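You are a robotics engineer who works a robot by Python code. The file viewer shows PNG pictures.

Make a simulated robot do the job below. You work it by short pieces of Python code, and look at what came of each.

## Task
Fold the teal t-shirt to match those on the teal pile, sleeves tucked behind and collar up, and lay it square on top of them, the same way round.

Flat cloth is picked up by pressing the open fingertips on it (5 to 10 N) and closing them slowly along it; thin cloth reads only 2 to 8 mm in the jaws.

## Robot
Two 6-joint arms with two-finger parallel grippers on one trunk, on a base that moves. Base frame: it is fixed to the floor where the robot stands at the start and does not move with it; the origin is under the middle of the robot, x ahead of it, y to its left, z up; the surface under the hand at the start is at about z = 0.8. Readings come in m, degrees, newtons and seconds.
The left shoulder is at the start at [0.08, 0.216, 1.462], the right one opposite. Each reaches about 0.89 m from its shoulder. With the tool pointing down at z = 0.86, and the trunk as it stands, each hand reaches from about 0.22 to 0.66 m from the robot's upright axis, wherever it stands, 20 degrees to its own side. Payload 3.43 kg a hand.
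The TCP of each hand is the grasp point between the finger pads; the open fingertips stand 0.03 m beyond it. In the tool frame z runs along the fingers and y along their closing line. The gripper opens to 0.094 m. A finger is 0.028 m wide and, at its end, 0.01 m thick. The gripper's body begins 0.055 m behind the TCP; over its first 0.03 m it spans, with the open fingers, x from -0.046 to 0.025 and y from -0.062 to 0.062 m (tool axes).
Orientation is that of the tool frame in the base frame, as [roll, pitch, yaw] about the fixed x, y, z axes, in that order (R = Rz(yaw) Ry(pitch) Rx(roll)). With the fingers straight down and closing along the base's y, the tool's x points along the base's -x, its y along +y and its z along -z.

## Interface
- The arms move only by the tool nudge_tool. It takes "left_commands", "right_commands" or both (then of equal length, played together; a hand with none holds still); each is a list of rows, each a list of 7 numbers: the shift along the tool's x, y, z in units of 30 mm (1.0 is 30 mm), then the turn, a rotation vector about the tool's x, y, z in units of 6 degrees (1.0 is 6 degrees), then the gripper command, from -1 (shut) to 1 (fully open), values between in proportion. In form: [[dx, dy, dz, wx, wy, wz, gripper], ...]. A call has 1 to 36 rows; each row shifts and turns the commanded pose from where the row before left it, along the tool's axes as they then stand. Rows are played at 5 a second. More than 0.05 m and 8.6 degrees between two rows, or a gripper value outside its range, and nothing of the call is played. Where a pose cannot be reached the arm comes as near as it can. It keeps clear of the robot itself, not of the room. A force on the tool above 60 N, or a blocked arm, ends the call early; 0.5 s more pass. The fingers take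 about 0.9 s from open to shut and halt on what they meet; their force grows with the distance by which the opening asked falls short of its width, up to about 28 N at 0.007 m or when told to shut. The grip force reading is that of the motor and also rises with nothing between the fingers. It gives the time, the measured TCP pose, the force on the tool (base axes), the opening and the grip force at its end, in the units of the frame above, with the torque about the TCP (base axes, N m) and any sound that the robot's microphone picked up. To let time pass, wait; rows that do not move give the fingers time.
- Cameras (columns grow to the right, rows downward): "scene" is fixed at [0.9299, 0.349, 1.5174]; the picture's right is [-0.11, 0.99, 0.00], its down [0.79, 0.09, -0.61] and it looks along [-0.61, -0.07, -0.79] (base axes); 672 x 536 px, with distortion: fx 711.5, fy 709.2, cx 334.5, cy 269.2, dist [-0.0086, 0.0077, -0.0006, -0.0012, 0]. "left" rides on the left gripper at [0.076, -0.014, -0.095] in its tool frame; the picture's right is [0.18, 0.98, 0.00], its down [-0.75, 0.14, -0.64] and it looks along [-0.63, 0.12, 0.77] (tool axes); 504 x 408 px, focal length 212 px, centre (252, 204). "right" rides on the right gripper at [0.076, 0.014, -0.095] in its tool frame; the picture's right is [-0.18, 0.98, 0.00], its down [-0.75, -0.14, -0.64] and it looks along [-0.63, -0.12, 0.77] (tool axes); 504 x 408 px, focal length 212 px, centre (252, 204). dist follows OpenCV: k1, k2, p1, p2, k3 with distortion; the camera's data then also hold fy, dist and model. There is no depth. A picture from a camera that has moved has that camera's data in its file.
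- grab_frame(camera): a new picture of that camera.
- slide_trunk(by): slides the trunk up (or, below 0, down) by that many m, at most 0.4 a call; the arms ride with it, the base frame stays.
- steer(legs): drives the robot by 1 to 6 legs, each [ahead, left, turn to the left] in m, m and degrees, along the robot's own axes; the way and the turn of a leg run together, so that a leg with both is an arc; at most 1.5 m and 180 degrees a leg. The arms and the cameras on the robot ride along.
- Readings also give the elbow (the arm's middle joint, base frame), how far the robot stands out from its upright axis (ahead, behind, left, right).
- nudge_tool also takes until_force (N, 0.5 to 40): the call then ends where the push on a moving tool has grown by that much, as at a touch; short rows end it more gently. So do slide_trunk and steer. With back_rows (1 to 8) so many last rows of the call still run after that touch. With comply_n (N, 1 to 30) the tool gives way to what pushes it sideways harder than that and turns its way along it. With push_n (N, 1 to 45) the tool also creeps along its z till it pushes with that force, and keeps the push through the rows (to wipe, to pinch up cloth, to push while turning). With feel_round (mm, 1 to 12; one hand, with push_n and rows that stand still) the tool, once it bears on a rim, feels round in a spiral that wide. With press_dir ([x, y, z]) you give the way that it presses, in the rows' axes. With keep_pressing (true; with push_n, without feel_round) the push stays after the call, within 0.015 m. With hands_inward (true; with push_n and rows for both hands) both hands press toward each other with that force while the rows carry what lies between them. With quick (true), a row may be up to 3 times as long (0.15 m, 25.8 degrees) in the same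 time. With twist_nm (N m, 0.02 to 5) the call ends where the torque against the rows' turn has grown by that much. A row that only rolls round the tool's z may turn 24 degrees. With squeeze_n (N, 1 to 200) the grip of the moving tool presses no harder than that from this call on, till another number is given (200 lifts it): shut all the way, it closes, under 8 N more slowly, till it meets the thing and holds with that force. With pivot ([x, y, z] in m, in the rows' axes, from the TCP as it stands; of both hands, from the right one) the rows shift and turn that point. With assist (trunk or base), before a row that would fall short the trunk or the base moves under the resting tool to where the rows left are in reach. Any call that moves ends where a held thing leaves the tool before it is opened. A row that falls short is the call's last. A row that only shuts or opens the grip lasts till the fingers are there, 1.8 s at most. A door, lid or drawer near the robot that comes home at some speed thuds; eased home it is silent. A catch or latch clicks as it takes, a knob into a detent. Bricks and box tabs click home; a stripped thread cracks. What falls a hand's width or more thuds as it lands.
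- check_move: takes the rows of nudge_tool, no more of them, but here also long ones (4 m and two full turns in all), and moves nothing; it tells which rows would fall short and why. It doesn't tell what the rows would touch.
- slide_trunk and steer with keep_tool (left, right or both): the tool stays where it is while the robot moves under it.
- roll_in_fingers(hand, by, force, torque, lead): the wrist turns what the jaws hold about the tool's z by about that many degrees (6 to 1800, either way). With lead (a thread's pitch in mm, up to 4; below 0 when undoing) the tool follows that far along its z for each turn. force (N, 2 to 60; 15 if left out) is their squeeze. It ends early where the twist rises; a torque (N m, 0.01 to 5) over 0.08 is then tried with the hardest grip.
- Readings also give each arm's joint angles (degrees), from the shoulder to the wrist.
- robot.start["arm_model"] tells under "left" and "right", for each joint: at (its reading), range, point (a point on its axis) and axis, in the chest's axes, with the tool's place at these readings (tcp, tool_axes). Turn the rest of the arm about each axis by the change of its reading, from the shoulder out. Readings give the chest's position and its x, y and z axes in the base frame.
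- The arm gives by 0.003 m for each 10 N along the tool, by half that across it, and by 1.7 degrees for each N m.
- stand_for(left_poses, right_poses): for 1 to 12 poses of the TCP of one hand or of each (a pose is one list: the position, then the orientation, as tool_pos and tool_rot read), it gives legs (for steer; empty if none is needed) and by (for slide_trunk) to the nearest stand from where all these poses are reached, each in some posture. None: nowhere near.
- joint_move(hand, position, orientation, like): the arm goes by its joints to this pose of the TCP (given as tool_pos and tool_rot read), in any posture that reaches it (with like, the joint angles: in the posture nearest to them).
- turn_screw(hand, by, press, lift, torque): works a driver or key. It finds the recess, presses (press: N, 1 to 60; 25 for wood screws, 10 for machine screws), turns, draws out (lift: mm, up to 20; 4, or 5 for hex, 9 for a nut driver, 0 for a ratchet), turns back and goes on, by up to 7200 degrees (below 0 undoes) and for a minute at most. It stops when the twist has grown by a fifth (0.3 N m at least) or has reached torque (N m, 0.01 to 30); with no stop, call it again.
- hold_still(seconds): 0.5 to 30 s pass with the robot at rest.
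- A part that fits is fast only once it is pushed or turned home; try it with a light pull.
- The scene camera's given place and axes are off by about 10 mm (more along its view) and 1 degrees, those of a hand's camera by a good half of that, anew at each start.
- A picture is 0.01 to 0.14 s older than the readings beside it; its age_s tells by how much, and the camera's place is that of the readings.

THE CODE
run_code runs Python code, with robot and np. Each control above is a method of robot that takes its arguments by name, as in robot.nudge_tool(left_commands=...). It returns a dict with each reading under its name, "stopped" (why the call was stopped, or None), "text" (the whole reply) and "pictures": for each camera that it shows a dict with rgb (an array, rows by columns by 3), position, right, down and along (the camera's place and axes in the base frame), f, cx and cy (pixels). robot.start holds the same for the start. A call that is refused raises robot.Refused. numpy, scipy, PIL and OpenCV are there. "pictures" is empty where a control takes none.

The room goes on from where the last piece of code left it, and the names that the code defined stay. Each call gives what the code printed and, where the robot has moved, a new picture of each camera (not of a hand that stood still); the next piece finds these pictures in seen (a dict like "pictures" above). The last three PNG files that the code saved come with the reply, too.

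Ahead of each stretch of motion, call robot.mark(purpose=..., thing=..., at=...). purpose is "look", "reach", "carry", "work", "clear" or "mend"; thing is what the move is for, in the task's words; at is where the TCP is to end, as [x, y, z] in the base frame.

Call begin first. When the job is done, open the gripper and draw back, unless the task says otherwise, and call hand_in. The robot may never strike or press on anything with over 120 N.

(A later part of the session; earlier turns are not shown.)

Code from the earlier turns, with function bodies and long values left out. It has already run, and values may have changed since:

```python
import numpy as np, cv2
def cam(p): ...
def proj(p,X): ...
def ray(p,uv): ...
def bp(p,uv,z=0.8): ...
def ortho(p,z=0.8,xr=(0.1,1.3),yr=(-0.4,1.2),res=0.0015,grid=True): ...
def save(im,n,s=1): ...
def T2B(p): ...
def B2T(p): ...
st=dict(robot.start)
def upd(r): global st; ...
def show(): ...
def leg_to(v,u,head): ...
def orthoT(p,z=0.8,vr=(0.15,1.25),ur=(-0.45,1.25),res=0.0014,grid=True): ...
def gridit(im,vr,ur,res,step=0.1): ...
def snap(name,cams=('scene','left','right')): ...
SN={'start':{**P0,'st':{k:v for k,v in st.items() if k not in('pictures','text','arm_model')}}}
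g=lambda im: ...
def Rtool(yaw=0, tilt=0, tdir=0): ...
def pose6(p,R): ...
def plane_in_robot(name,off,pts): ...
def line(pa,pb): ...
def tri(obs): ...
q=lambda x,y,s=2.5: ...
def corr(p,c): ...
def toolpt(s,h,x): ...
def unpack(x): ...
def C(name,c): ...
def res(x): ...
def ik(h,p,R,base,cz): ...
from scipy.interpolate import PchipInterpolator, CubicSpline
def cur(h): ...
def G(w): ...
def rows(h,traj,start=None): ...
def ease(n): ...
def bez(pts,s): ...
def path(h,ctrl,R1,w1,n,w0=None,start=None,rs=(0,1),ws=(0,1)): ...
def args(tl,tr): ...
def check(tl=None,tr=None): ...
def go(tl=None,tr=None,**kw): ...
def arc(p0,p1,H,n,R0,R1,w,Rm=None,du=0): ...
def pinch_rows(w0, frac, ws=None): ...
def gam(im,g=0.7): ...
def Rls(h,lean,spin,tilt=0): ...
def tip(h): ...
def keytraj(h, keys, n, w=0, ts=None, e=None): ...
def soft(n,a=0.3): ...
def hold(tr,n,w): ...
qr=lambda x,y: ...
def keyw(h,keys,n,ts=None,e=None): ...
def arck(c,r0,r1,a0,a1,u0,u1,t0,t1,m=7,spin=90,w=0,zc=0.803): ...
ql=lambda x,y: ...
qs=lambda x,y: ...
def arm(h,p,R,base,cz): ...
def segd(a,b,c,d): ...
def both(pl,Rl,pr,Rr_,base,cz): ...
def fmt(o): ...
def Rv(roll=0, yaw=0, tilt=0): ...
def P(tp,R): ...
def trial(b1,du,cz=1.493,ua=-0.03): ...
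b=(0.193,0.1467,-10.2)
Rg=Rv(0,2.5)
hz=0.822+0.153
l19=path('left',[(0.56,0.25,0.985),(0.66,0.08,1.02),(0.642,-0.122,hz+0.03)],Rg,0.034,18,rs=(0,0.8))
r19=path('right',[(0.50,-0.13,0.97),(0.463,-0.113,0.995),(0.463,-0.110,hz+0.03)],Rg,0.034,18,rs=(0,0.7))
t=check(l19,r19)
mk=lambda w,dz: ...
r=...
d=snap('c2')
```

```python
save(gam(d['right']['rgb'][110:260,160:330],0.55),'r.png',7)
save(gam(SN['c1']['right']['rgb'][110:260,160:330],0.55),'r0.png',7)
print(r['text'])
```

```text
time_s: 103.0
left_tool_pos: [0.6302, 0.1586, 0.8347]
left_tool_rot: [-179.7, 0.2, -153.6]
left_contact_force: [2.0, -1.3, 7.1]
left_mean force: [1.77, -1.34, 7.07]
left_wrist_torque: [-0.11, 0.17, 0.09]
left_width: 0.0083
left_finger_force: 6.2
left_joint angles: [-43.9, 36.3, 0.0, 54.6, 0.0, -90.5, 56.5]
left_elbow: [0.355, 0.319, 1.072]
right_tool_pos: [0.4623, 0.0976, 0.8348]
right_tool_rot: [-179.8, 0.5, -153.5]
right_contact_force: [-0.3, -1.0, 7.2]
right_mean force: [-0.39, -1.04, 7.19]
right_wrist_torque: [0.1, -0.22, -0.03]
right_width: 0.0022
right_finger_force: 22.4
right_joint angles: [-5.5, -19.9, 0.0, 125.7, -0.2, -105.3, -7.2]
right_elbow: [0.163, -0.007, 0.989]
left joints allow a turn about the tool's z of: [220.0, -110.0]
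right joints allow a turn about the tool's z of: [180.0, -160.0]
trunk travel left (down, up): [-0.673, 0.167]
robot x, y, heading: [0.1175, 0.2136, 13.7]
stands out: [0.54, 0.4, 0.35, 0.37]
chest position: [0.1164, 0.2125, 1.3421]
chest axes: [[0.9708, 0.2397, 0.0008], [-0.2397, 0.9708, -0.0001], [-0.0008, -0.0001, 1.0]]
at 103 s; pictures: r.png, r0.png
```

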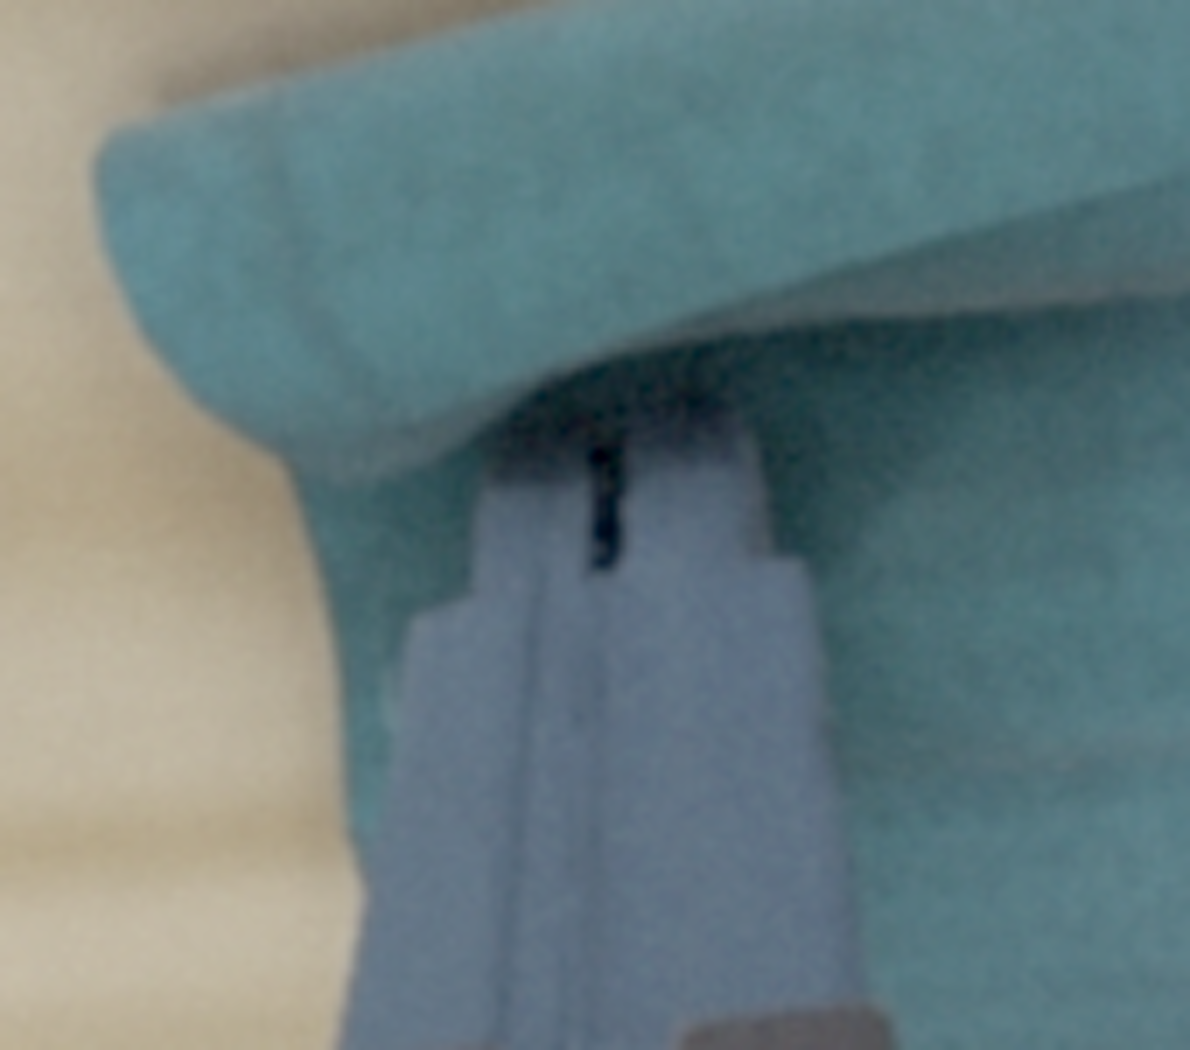

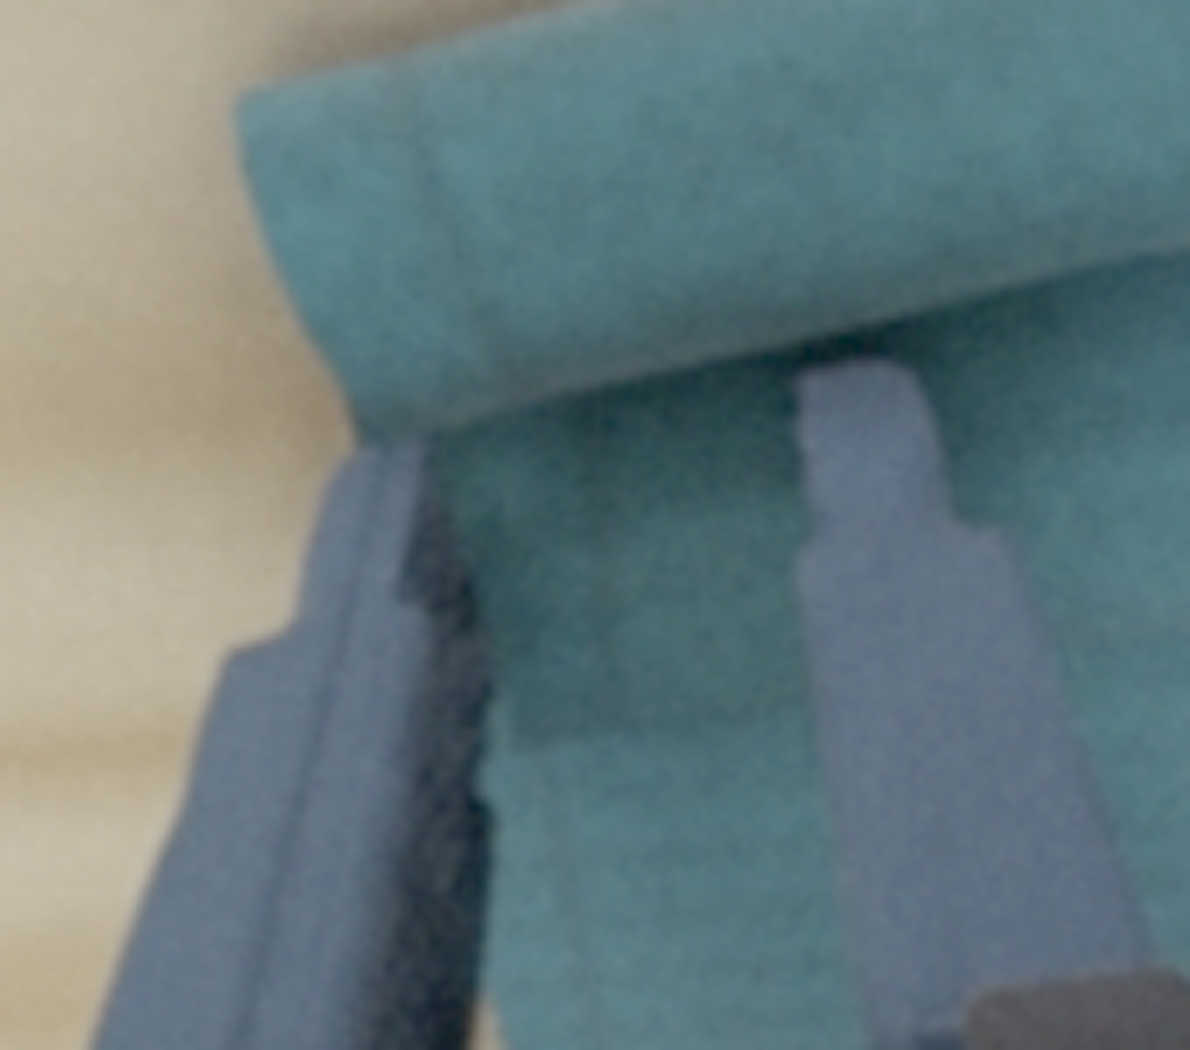

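```python
p,R=cur('right'); E=p+0.03*R[:,2]+0.0011*R[:,1]; print(E)
def atE(E,w,roll,wcmd=None,yaw=2.5,dz=0):
    R=Rv(roll,yaw); return (E+[0,0,dz]-0.03*R[:,2]-w/2*R[:,1],R,w if wcmd is None else wcmd)
r20=[atE(E,0.008,0,dz=0.002),atE(E,0.018,0,dz=0.003),atE(E,0.028,1,dz=0.003),atE(E,0.035,2.5,dz=0.003),atE(E,0.035,3.8,dz=0.0015)]
t=check(None,r20)
if 'every row' in t:
    robot.mark(purpose='mend',thing='teal t-shirt, take both layers at the near hem corner',at=T2B(r20[-1][0]).tolist())
    r=go(None,r20); show()
    d=snap('c3'); save(gam(d['right']['rgb'][110:290,160:330],0.55),'r.png',6)
```

```text
[ 0.4624 -0.0971  0.8048]
right_commands 5 max step 0.006 m 1.5 deg
every row is in reach
left T [ 0.6403 -0.1097  0.8347] z [ 0.   -0.01 -1.  ] y [-0.04  1.   -0.01] F [1.9, -1.4, 6.5] w 0.0083 gf 6.4 q [-43.9, 36.2, 0.0, 54.5, 0.1, -90.4, 56.5] elb [0.454 0.148 1.072]
right T [ 0.4631 -0.1153  0.8357] z [-0.    0.07 -1.  ] y [-0.04  1.    0.07] F [-2.1, 1.1, 7.3] w 0.0348 gf 0.0 q [2.3, -18.4, 0.0, 124.6, 3.9, -107.3, -13.6] elb [ 0.157 -0.062  0.987]
base T [0.194  0.1478] 13.7 chest [0.1922 0.148  1.3422] [-0.673, 0.167] out [0.54, 0.4, 0.35, 0.37] t 104.3
at 104 s; pictures: scene, right, r.png
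```

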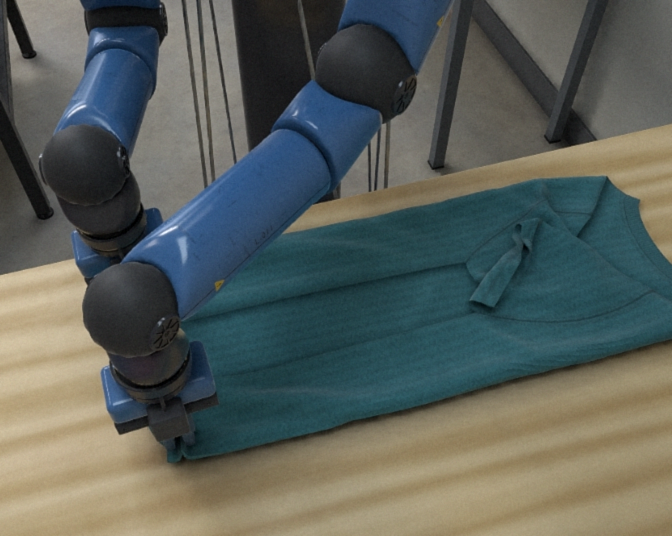

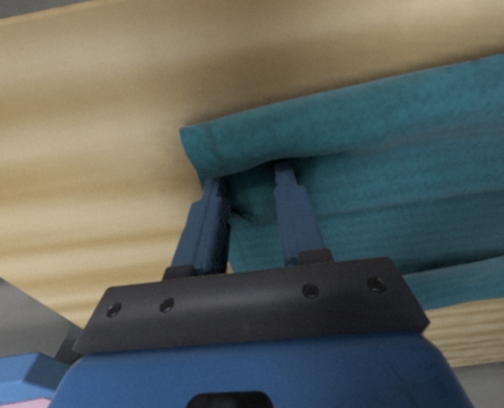

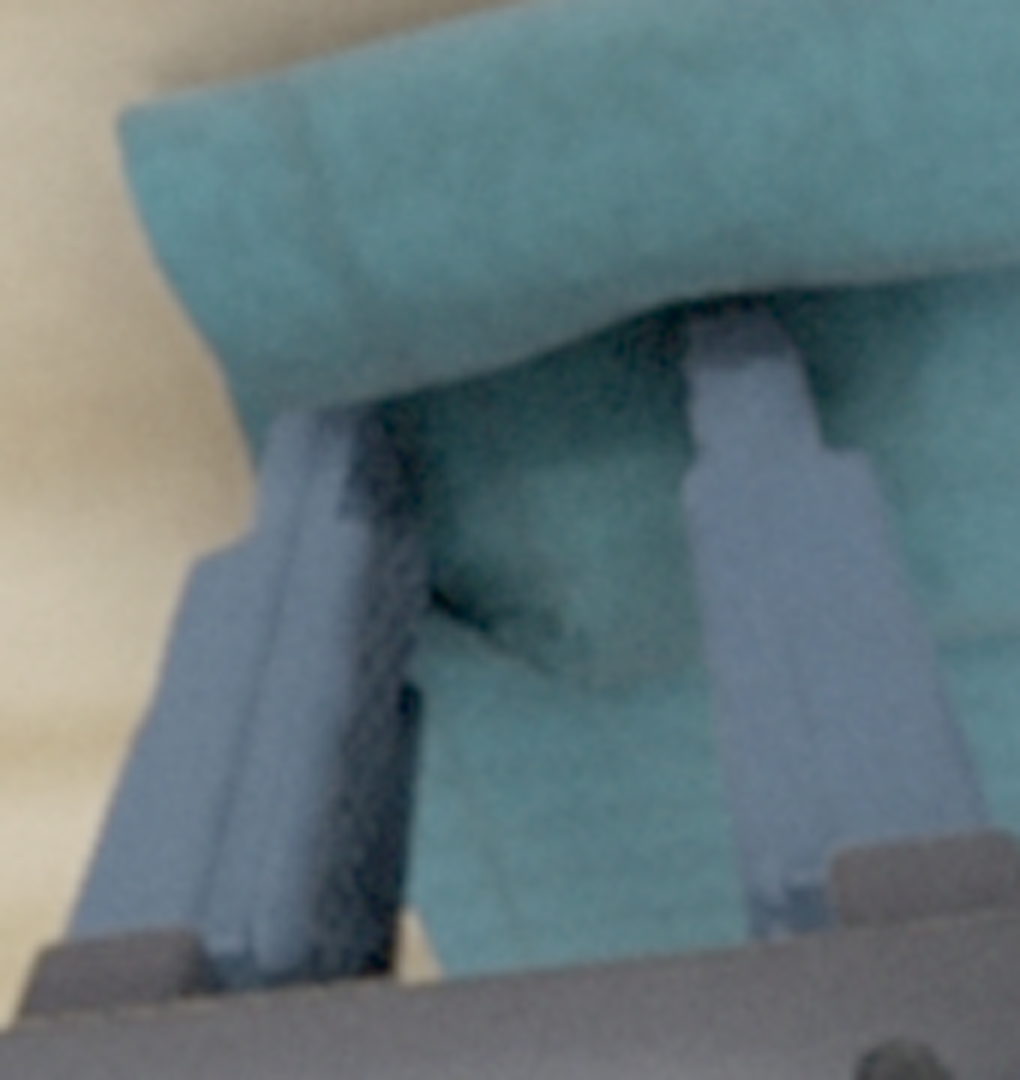

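```python
E2=np.array([0.4635,-0.0855,0.8048])
r21=[atE(E+[0.001,0.002,0],0.035,3,dz=0.008),atE(E2,0.038,1.2,dz=0.009),atE(E2,0.038,1,dz=0.004)]
r=go(None,r21)
r=upd(robot.nudge_tool(right_commands=[[0,0,0.04,0,0,0,G(0.038)]]+[[0,0,0,0,0,0,G(0.038)]]*2,push_n=9)); show()
d=snap('c4'); save(gam(d['right']['rgb'][110:290,160:330],0.55),'r0.png',5)
if st['right_contact_force'][2]>5:
    out=[];prev=0.038
    for w in [0.033,0.028,0.023,0.018,0.013,0,0]:
        we=max(w,0.009); out.append([0,(prev-we)/2/0.03,0,0,0,0,G(w)]); prev=we
    r=upd(robot.nudge_tool(right_commands=out,push_n=9)); show()
    d=snap('c5'); save(gam(d['right']['rgb'][110:290,160:330],0.55),'r.png',5)
```

```text
left T [ 0.6404 -0.11    0.8347] z [ 0.   -0.01 -1.  ] y [-0.04  1.   -0.01] F [1.3, -0.8, 7.5] w 0.0083 gf 6.5 q [-43.9, 36.3, 0.0, 54.5, 0.0, -90.5, 56.5] elb [0.454 0.148 1.072]
right T [ 0.4637 -0.1058  0.8349] z [-0.    0.02 -1.  ] y [-0.05  1.    0.02] F [-1.7, -0.2, 7.4] w 0.0377 gf 0.1 q [-2.3, -19.0, 0.0, 125.0, 1.3, -106.3, -10.1] elb [ 0.152 -0.069  0.988]
base T [0.194  0.1478] 13.7 chest [0.1923 0.1474 1.3422] [-0.673, 0.167] out [0.54, 0.4, 0.35, 0.37] t 106.2
left T [ 0.6402 -0.11    0.8347] z [ 0. -0. -1.] y [-0.04  1.   -0.  ] F [1.5, -0.5, 7.3] w 0.0083 gf 7.2 q [-43.9, 36.2, 0.0, 54.6, 0.0, -90.6, 56.5] elb [0.454 0.148 1.072]
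right T [ 0.464  -0.0915  0.8344] z [-0.    0.02 -1.  ] y [-0.05  1.    0.02] F [0.3, -2.9, 9.4] w 0.005 gf 2.8 q [-6.0, -19.3, 0.0, 125.1, 1.1, -106.1, -6.3] elb [ 0.15  -0.073  0.988]
base T [0.1941 0.1477] 13.7 chest [0.1924 0.1472 1.3422] [-0.673, 0.167] out [0.54, 0.4, 0.35, 0.37] t 108.0
at 108 s; pictures: scene, right, r0.png, r.png
```

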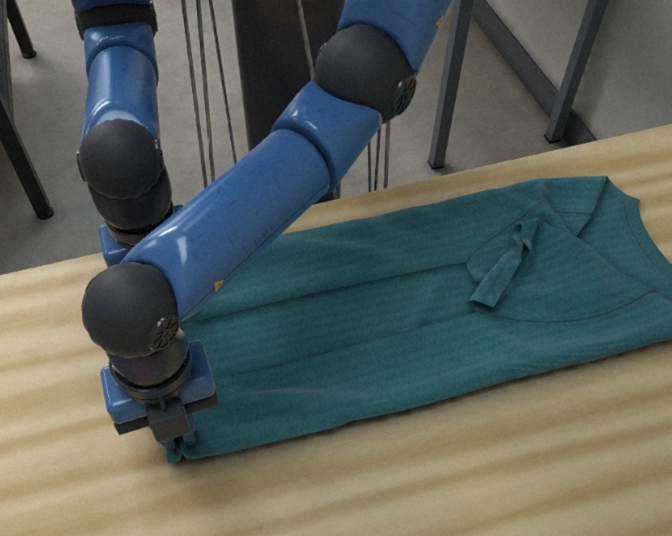

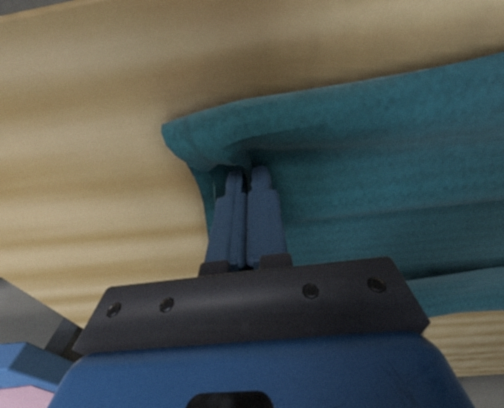

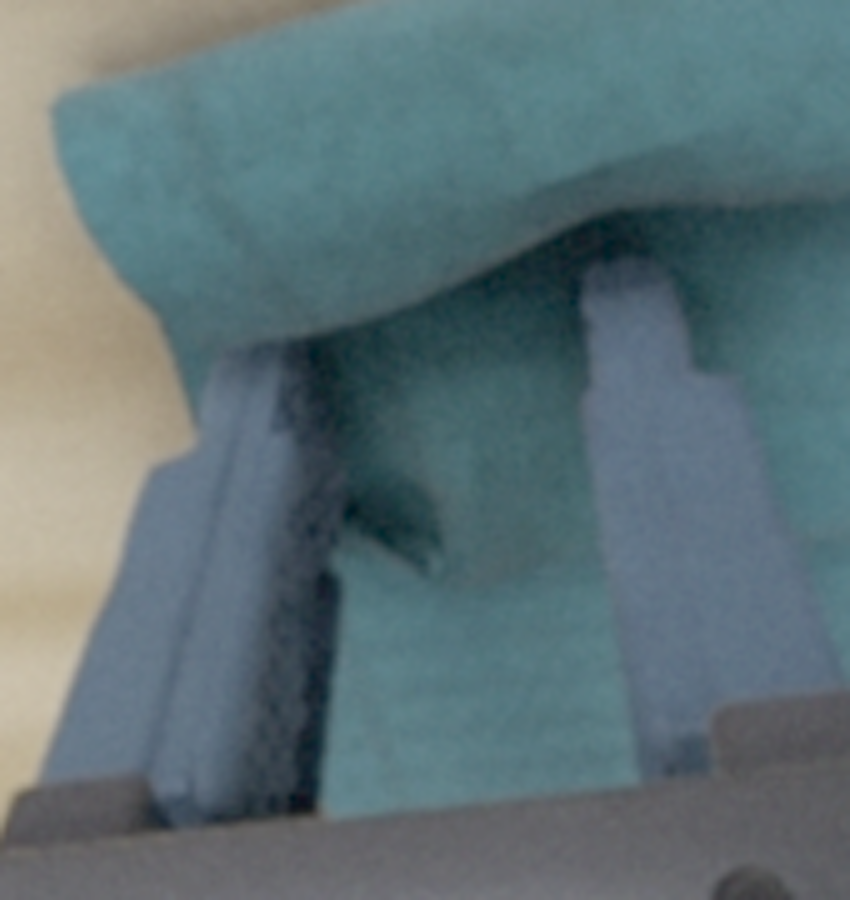

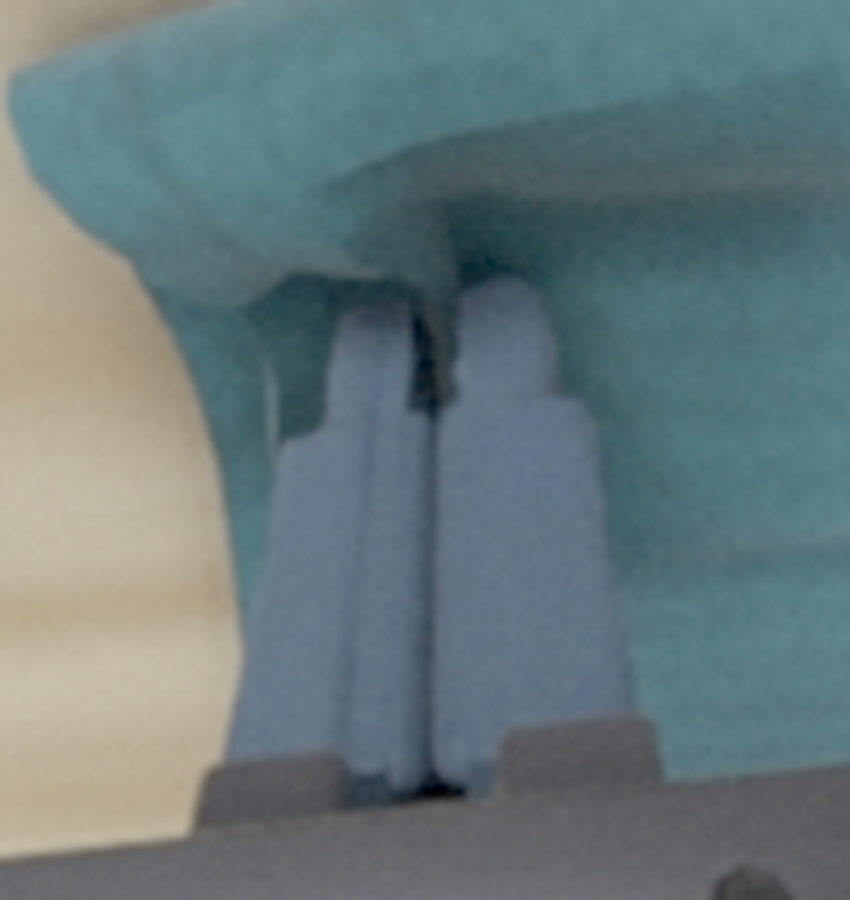

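```python
p,R=cur('right'); E=p+0.03*R[:,2]+0.0025*R[:,1]; print(E)
r22=[atE(E,0.005,1,0.0,dz=0.008),atE(E,0.016,1.5,dz=0.010),atE(E,0.028,2.5,dz=0.010),atE(E,0.038,3.7,dz=0.009),atE(E,0.038,3.7,dz=0.008)]
r=go(None,r22); show()
d=snap('c6'); save(gam(d['right']['rgb'][110:290,150:320],0.55),'r.png',5)
save(gam(orthoT(C('c6','right'),z=0.803,vr=(0.38,0.56),ur=(-0.18,-0.04),res=0.0002),0.55),'or.png')
```

```text
[ 0.4639 -0.0885  0.8045]
left T [ 0.6406 -0.1099  0.8348] z [ 0. -0. -1.] y [-0.04  1.   -0.  ] F [0.3, -1.6, 6.1] w 0.0083 gf 6.3 q [-43.9, 36.3, 0.0, 54.6, 0.1, -90.7, 56.4] elb [0.454 0.148 1.072]
right T [ 0.4642 -0.1093  0.8372] z [-0.01  0.07 -1.  ] y [-0.05  1.    0.07] F [-1.4, 0.4, -0.9] w 0.0382 gf 0.1 q [0.7, -18.3, 0.0, 124.9, 3.9, -107.8, -12.2] elb [ 0.157 -0.065  0.987]
base T [0.194  0.1478] 13.7 chest [0.1927 0.1469 1.3421] [-0.674, 0.166] out [0.54, 0.4, 0.35, 0.37] t 109.2
at 109 s; pictures: scene, right, r.png, or.png
```

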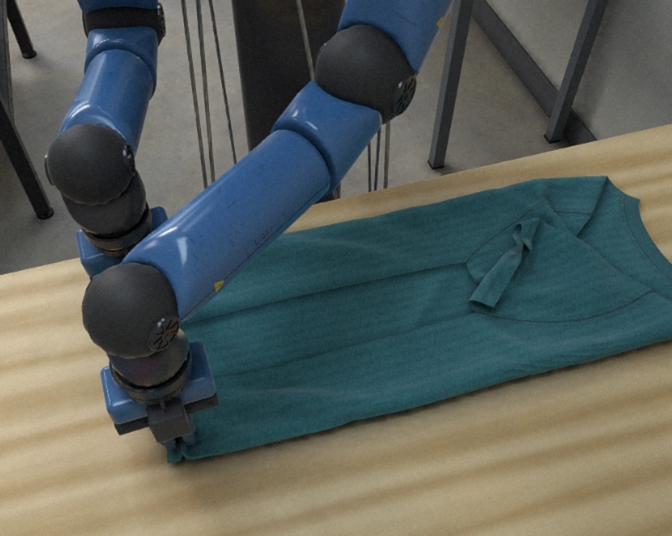

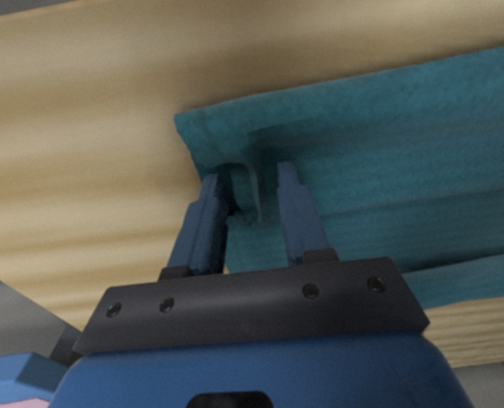

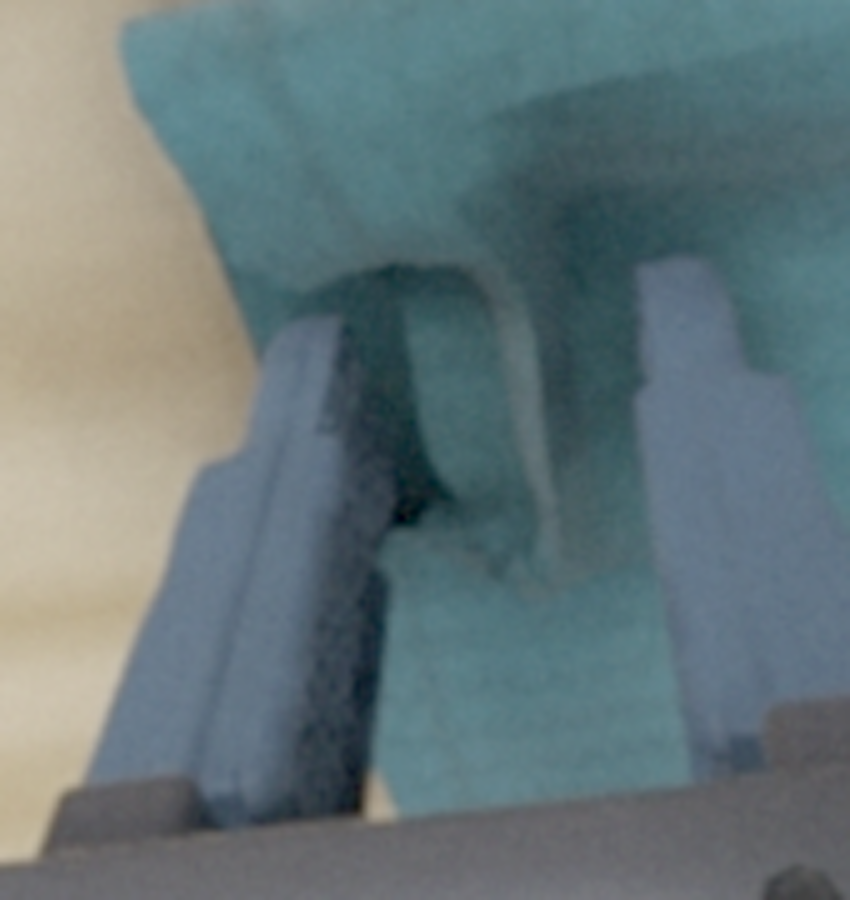

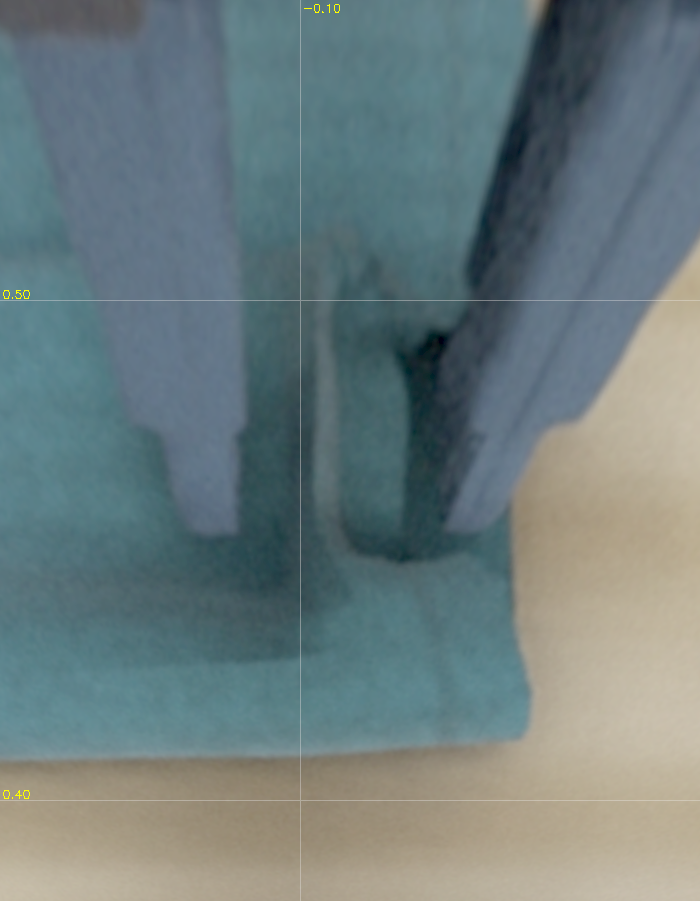

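```python
r=upd(robot.nudge_tool(right_commands=[[0,0,0.04,0,0,0,G(0.038)]]+[[0,0,0,0,0,0,G(0.038)]]*2,push_n=9)); show(); print(st['right_wrist_torque'])
p,R=cur('right'); E=p+0.03*R[:,2]+0.019*R[:,1]; print(E,(p+0.03*R[:,2]-0.029*R[:,1]))
if st['right_contact_force'][2]>5:
    r23=[atE(E,max(w,0.009),np.degrees(np.arcsin(0.0032/(max(w,0.012)+0.01))),w) for w in [0.033,0.028,0.023,0.018,0.013,0,0]]
    r=go(None,r23,push_n=9); show()
    d=snap('c7'); save(gam(d['right']['rgb'][110:290,150:320],0.55),'r.png',5)
```

```text
left T [ 0.6405 -0.1094  0.8348] z [ 0.   -0.01 -1.  ] y [-0.04  1.   -0.01] F [0.6, -1.5, 5.9] w 0.0083 gf 6.5 q [-43.9, 36.3, 0.0, 54.4, 0.1, -90.5, 56.4] elb [0.454 0.148 1.072]
right T [ 0.4641 -0.1089  0.835 ] z [-0.01  0.06 -1.  ] y [-0.05  1.    0.06] F [-2.6, -0.5, 11.7] w 0.0382 gf 0.0 q [0.2, -18.5, 0.0, 124.6, 3.3, -107.0, -11.9] elb [ 0.156 -0.065  0.987]
base T [0.194  0.1477] 13.7 chest [0.1922 0.1478 1.3423] [-0.674, 0.166] out [0.54, 0.4, 0.35, 0.37] t 110.0
[-0.17, -0.44, 0.07]
[ 0.4631 -0.0882  0.8061] [ 0.4652 -0.1361  0.8034]
left T [ 0.6406 -0.1096  0.8348] z [ 0. -0. -1.] y [-0.04  1.   -0.  ] F [-0.3, -1.1, 6.5] w 0.0083 gf 6.4 q [-43.9, 36.3, 0.0, 54.5, 0.1, -90.7, 56.4] elb [0.454 0.148 1.072]
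right T [ 0.4637 -0.0974  0.8351] z [ 0.    0.15 -0.99] y [-0.04  0.99  0.15] F [1.3, -1.0, 7.9] w 0.0035 gf 27.8 q [2.3, -18.6, 0.0, 124.4, 9.2, -107.5, -12.1] elb [ 0.156 -0.063  0.987]
base T [0.1941 0.1477] 13.7 chest [0.1926 0.1471 1.3421] [-0.674, 0.166] out [0.54, 0.4, 0.35, 0.37] t 112.2
at 112 s; pictures: scene, right, r.png
```

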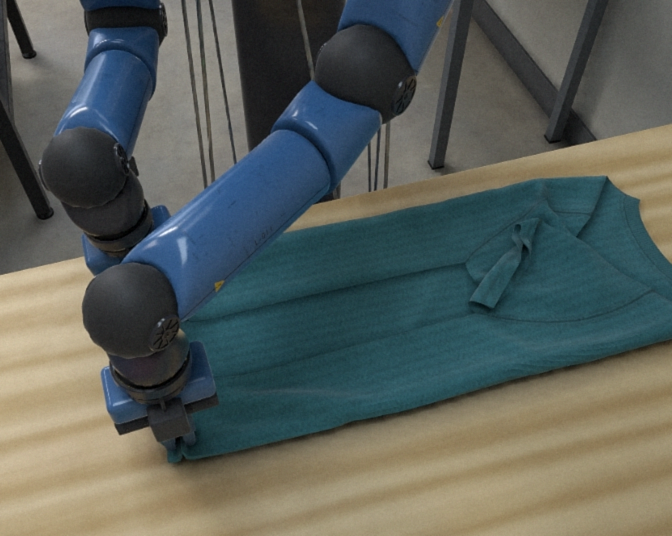

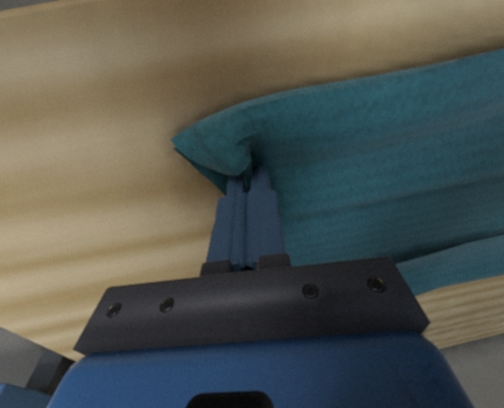

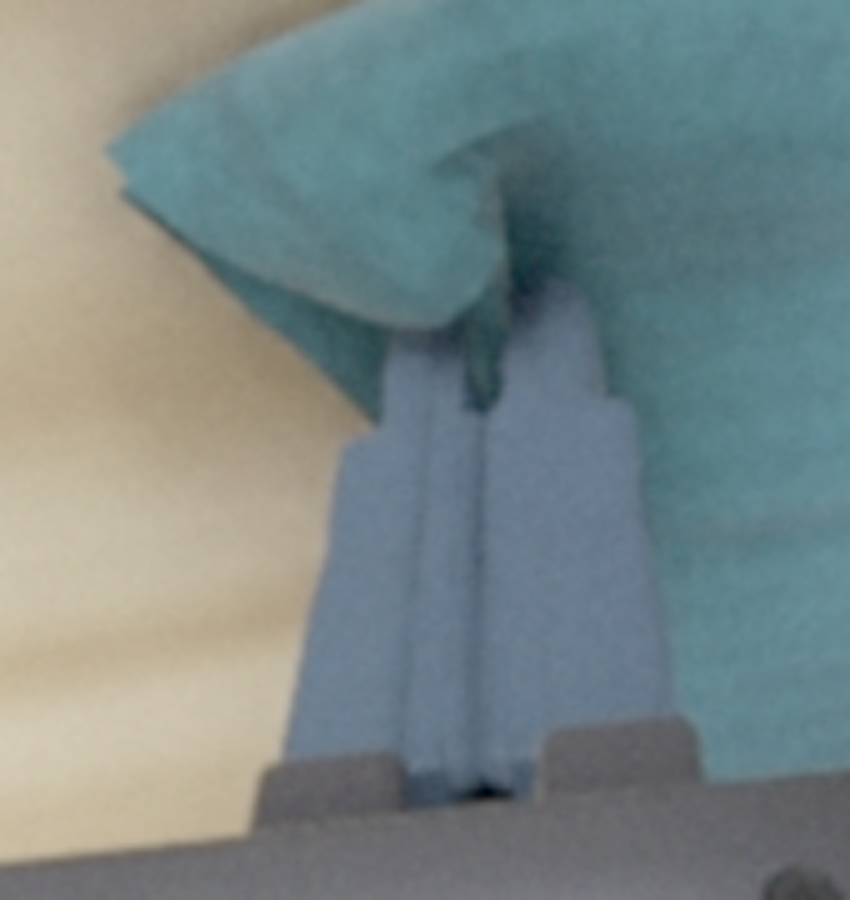

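```python
def keyv(h,keys,n,ts=None,e=None):
    # keys: (v,u,z of the fingertips, roll, yaw, tilt, width), closing along u at yaw 0
    K=np.array(keys,float); ts=np.linspace(0,1,len(K)) if ts is None else ts
    f=PchipInterpolator(ts,K); out=[]
    for s in (soft(n,0.4) if e is None else e):
        k=f(min(s,1)); R=Rv(*k[3:6]); out.append((k[:3]-0.03*R[:,2],R,float(k[6])))
    return out
tl_,tr_=tip('left'),tip('right'); print(tl_,tr_)
l24=keyv('left',[[*tl_,0,2.5,0,0],[tl_[0]+0.001,tl_[1]+0.022,0.84,2,2.5,4,0],[tl_[0]+0.005,tl_[1]+0.088,0.888,5,2.5,10,0]],9,ts=[0,0.4,1])
r24=keyv('right',[[*tr_,8.5,2.5,0,0],[tr_[0],tr_[1]+0.022,0.84,8,2.5,4,0],[tr_[0]+0.001,tr_[1]+0.085,0.888,7,2.5,12,0]],9,ts=[0,0.4,1])
t=check(l24,r24)
if 'every row' in t:
    robot.mark(purpose='work',thing='teal t-shirt, fold the hem up to the shoulders',at=T2B([0.66,0.46,0.865]).tolist())
    r=go(l24,r24); show()
    d=snap('c8'); save(gam(d['scene']['rgb']),'s.png',2); save(gam(d['left']['rgb']),'l.png',2); save(gam(d['right']['rgb']),'r.png',2)
```

```text
[ 0.6407 -0.1097  0.8048] [ 0.4637 -0.0928  0.8055]
left_commands 9 max step 0.017 m 1.5 deg
right_commands 9 max step 0.017 m 1.7 deg
every row is in reach
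left T [ 0.6408 -0.023   0.914 ] z [ 0.17  0.1  -0.98] y [-0.06  0.99  0.09] F [1.4, -0.5, -0.6] w 0.008 gf 6.0 q [-42.5, 24.1, 0.0, 88.7, -11.8, -111.0, 51.0] elb [0.42  0.201 1.027]
right T [ 0.4591 -0.0108  0.9147] z [ 0.19  0.13 -0.97] y [-0.07  0.99  0.12] F [-0.3, -1.0, -1.9] w 0.0035 gf 27.8 q [-22.7, -22.9, 0.0, 141.6, 5.2, -106.1, 11.5] elb [ 0.131 -0.103  0.994]
base T [0.194  0.1478] 13.7 chest [0.1935 0.1468 1.3421] [-0.674, 0.166] out [0.51, 0.4, 0.35, 0.37] t 114.5
at 115 s; pictures: scene, right, left, s.png, l.png, r.png
```

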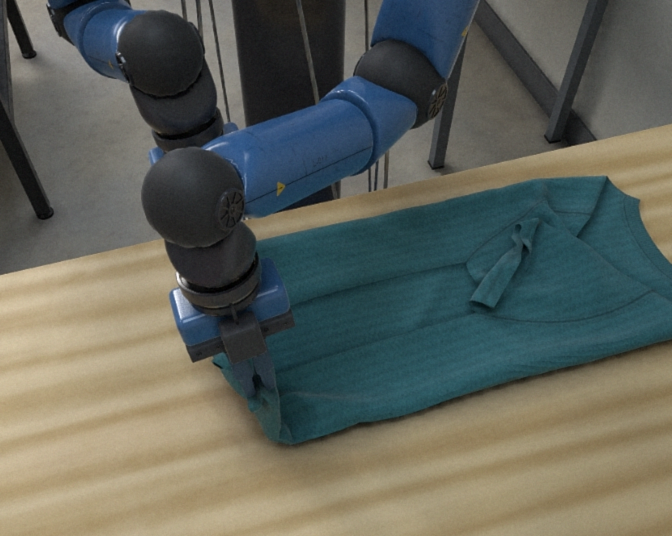

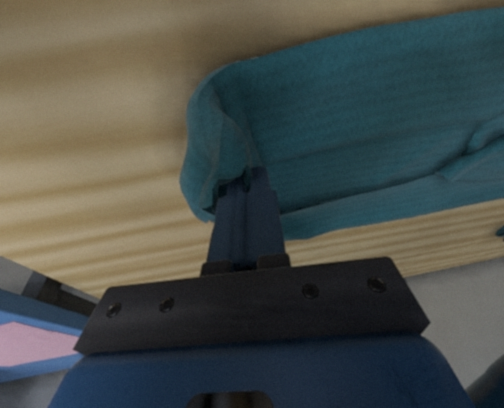

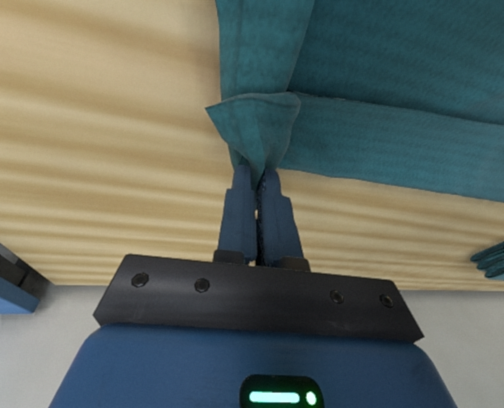

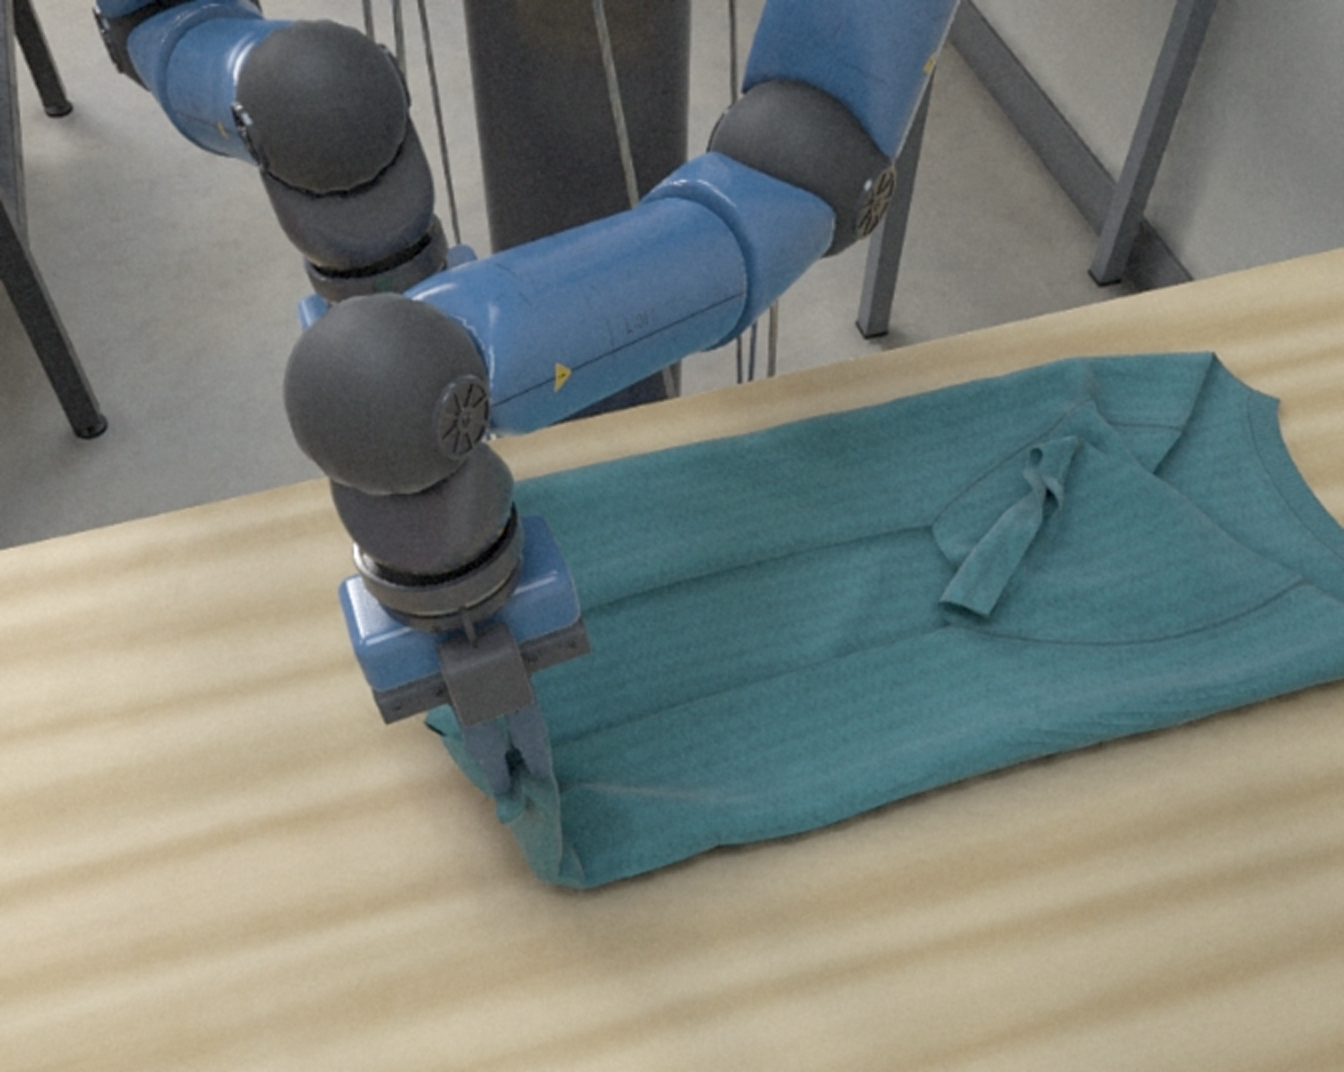

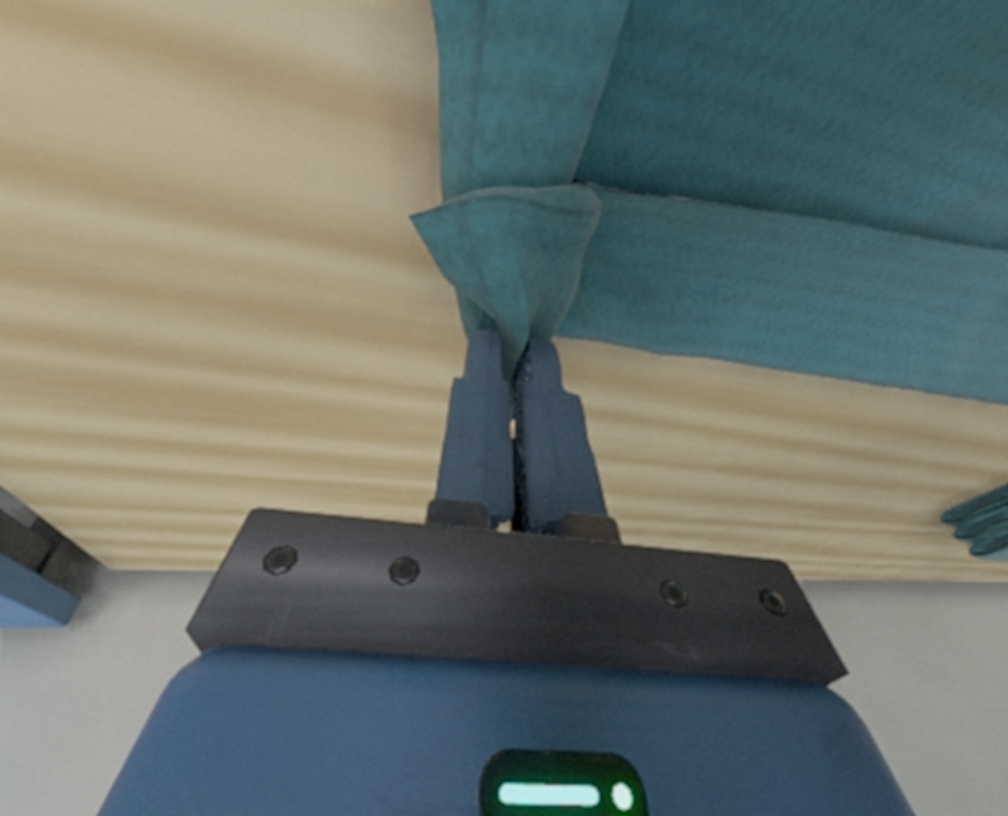

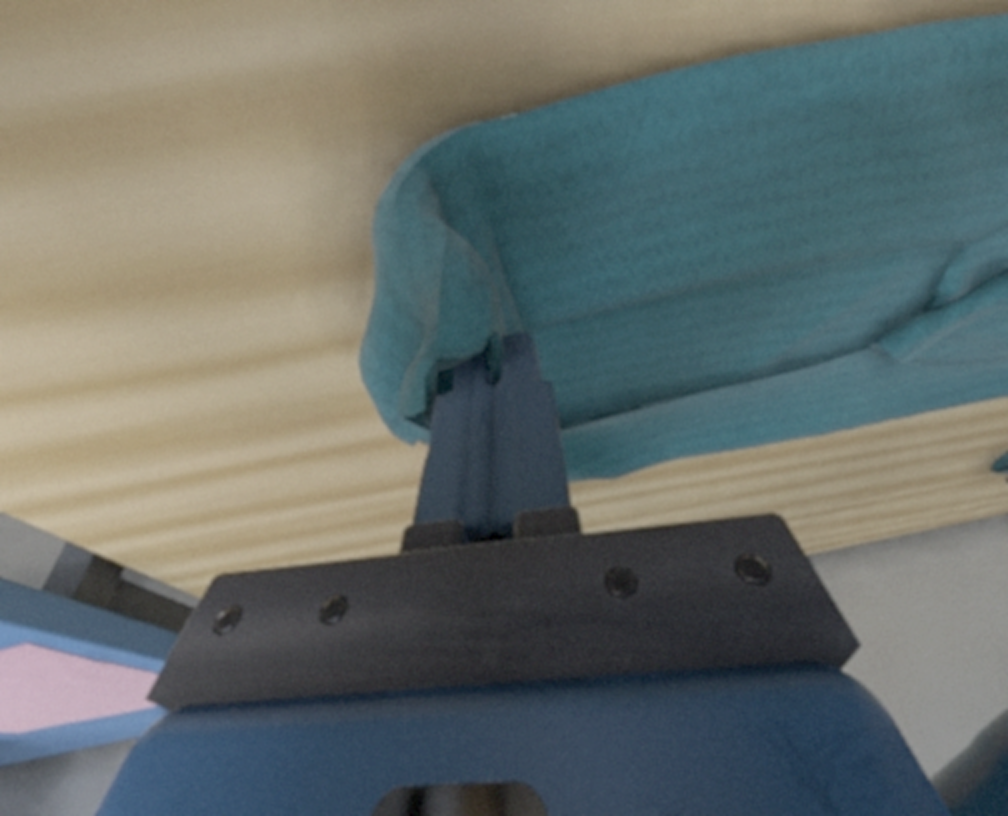

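```python
r=upd(robot.slide_trunk(by=0.12)); show()
d=snap('c9'); save(gam(d['scene']['rgb']),'s.png',2); save(gam(d['left']['rgb']),'l.png',2); save(gam(d['right']['rgb']),'r.png',2)
```

```text
left T [ 0.6406 -0.0237  1.0335] z [ 0.17  0.1  -0.98] y [-0.06  0.99  0.09] F [0.9, 0.8, -1.3] w 0.008 gf 5.5 q [-42.6, 24.2, 0.0, 88.5, -11.8, -111.0, 51.1] elb [0.42  0.201 1.147]
right T [ 0.4591 -0.0112  1.0341] z [ 0.19  0.13 -0.97] y [-0.07  0.99  0.12] F [-0.5, -1.2, -1.8] w 0.0035 gf 27.6 q [-22.6, -22.9, 0.0, 141.6, 5.2, -106.0, 11.4] elb [ 0.131 -0.103  1.114]
base T [0.194  0.1478] 13.7 chest [0.1937 0.1467 1.462 ] [-0.794, 0.046] out [0.51, 0.4, 0.35, 0.37] t 117.1
at 117 s; pictures: scene, right, left, s.png, l.png, r.png
```

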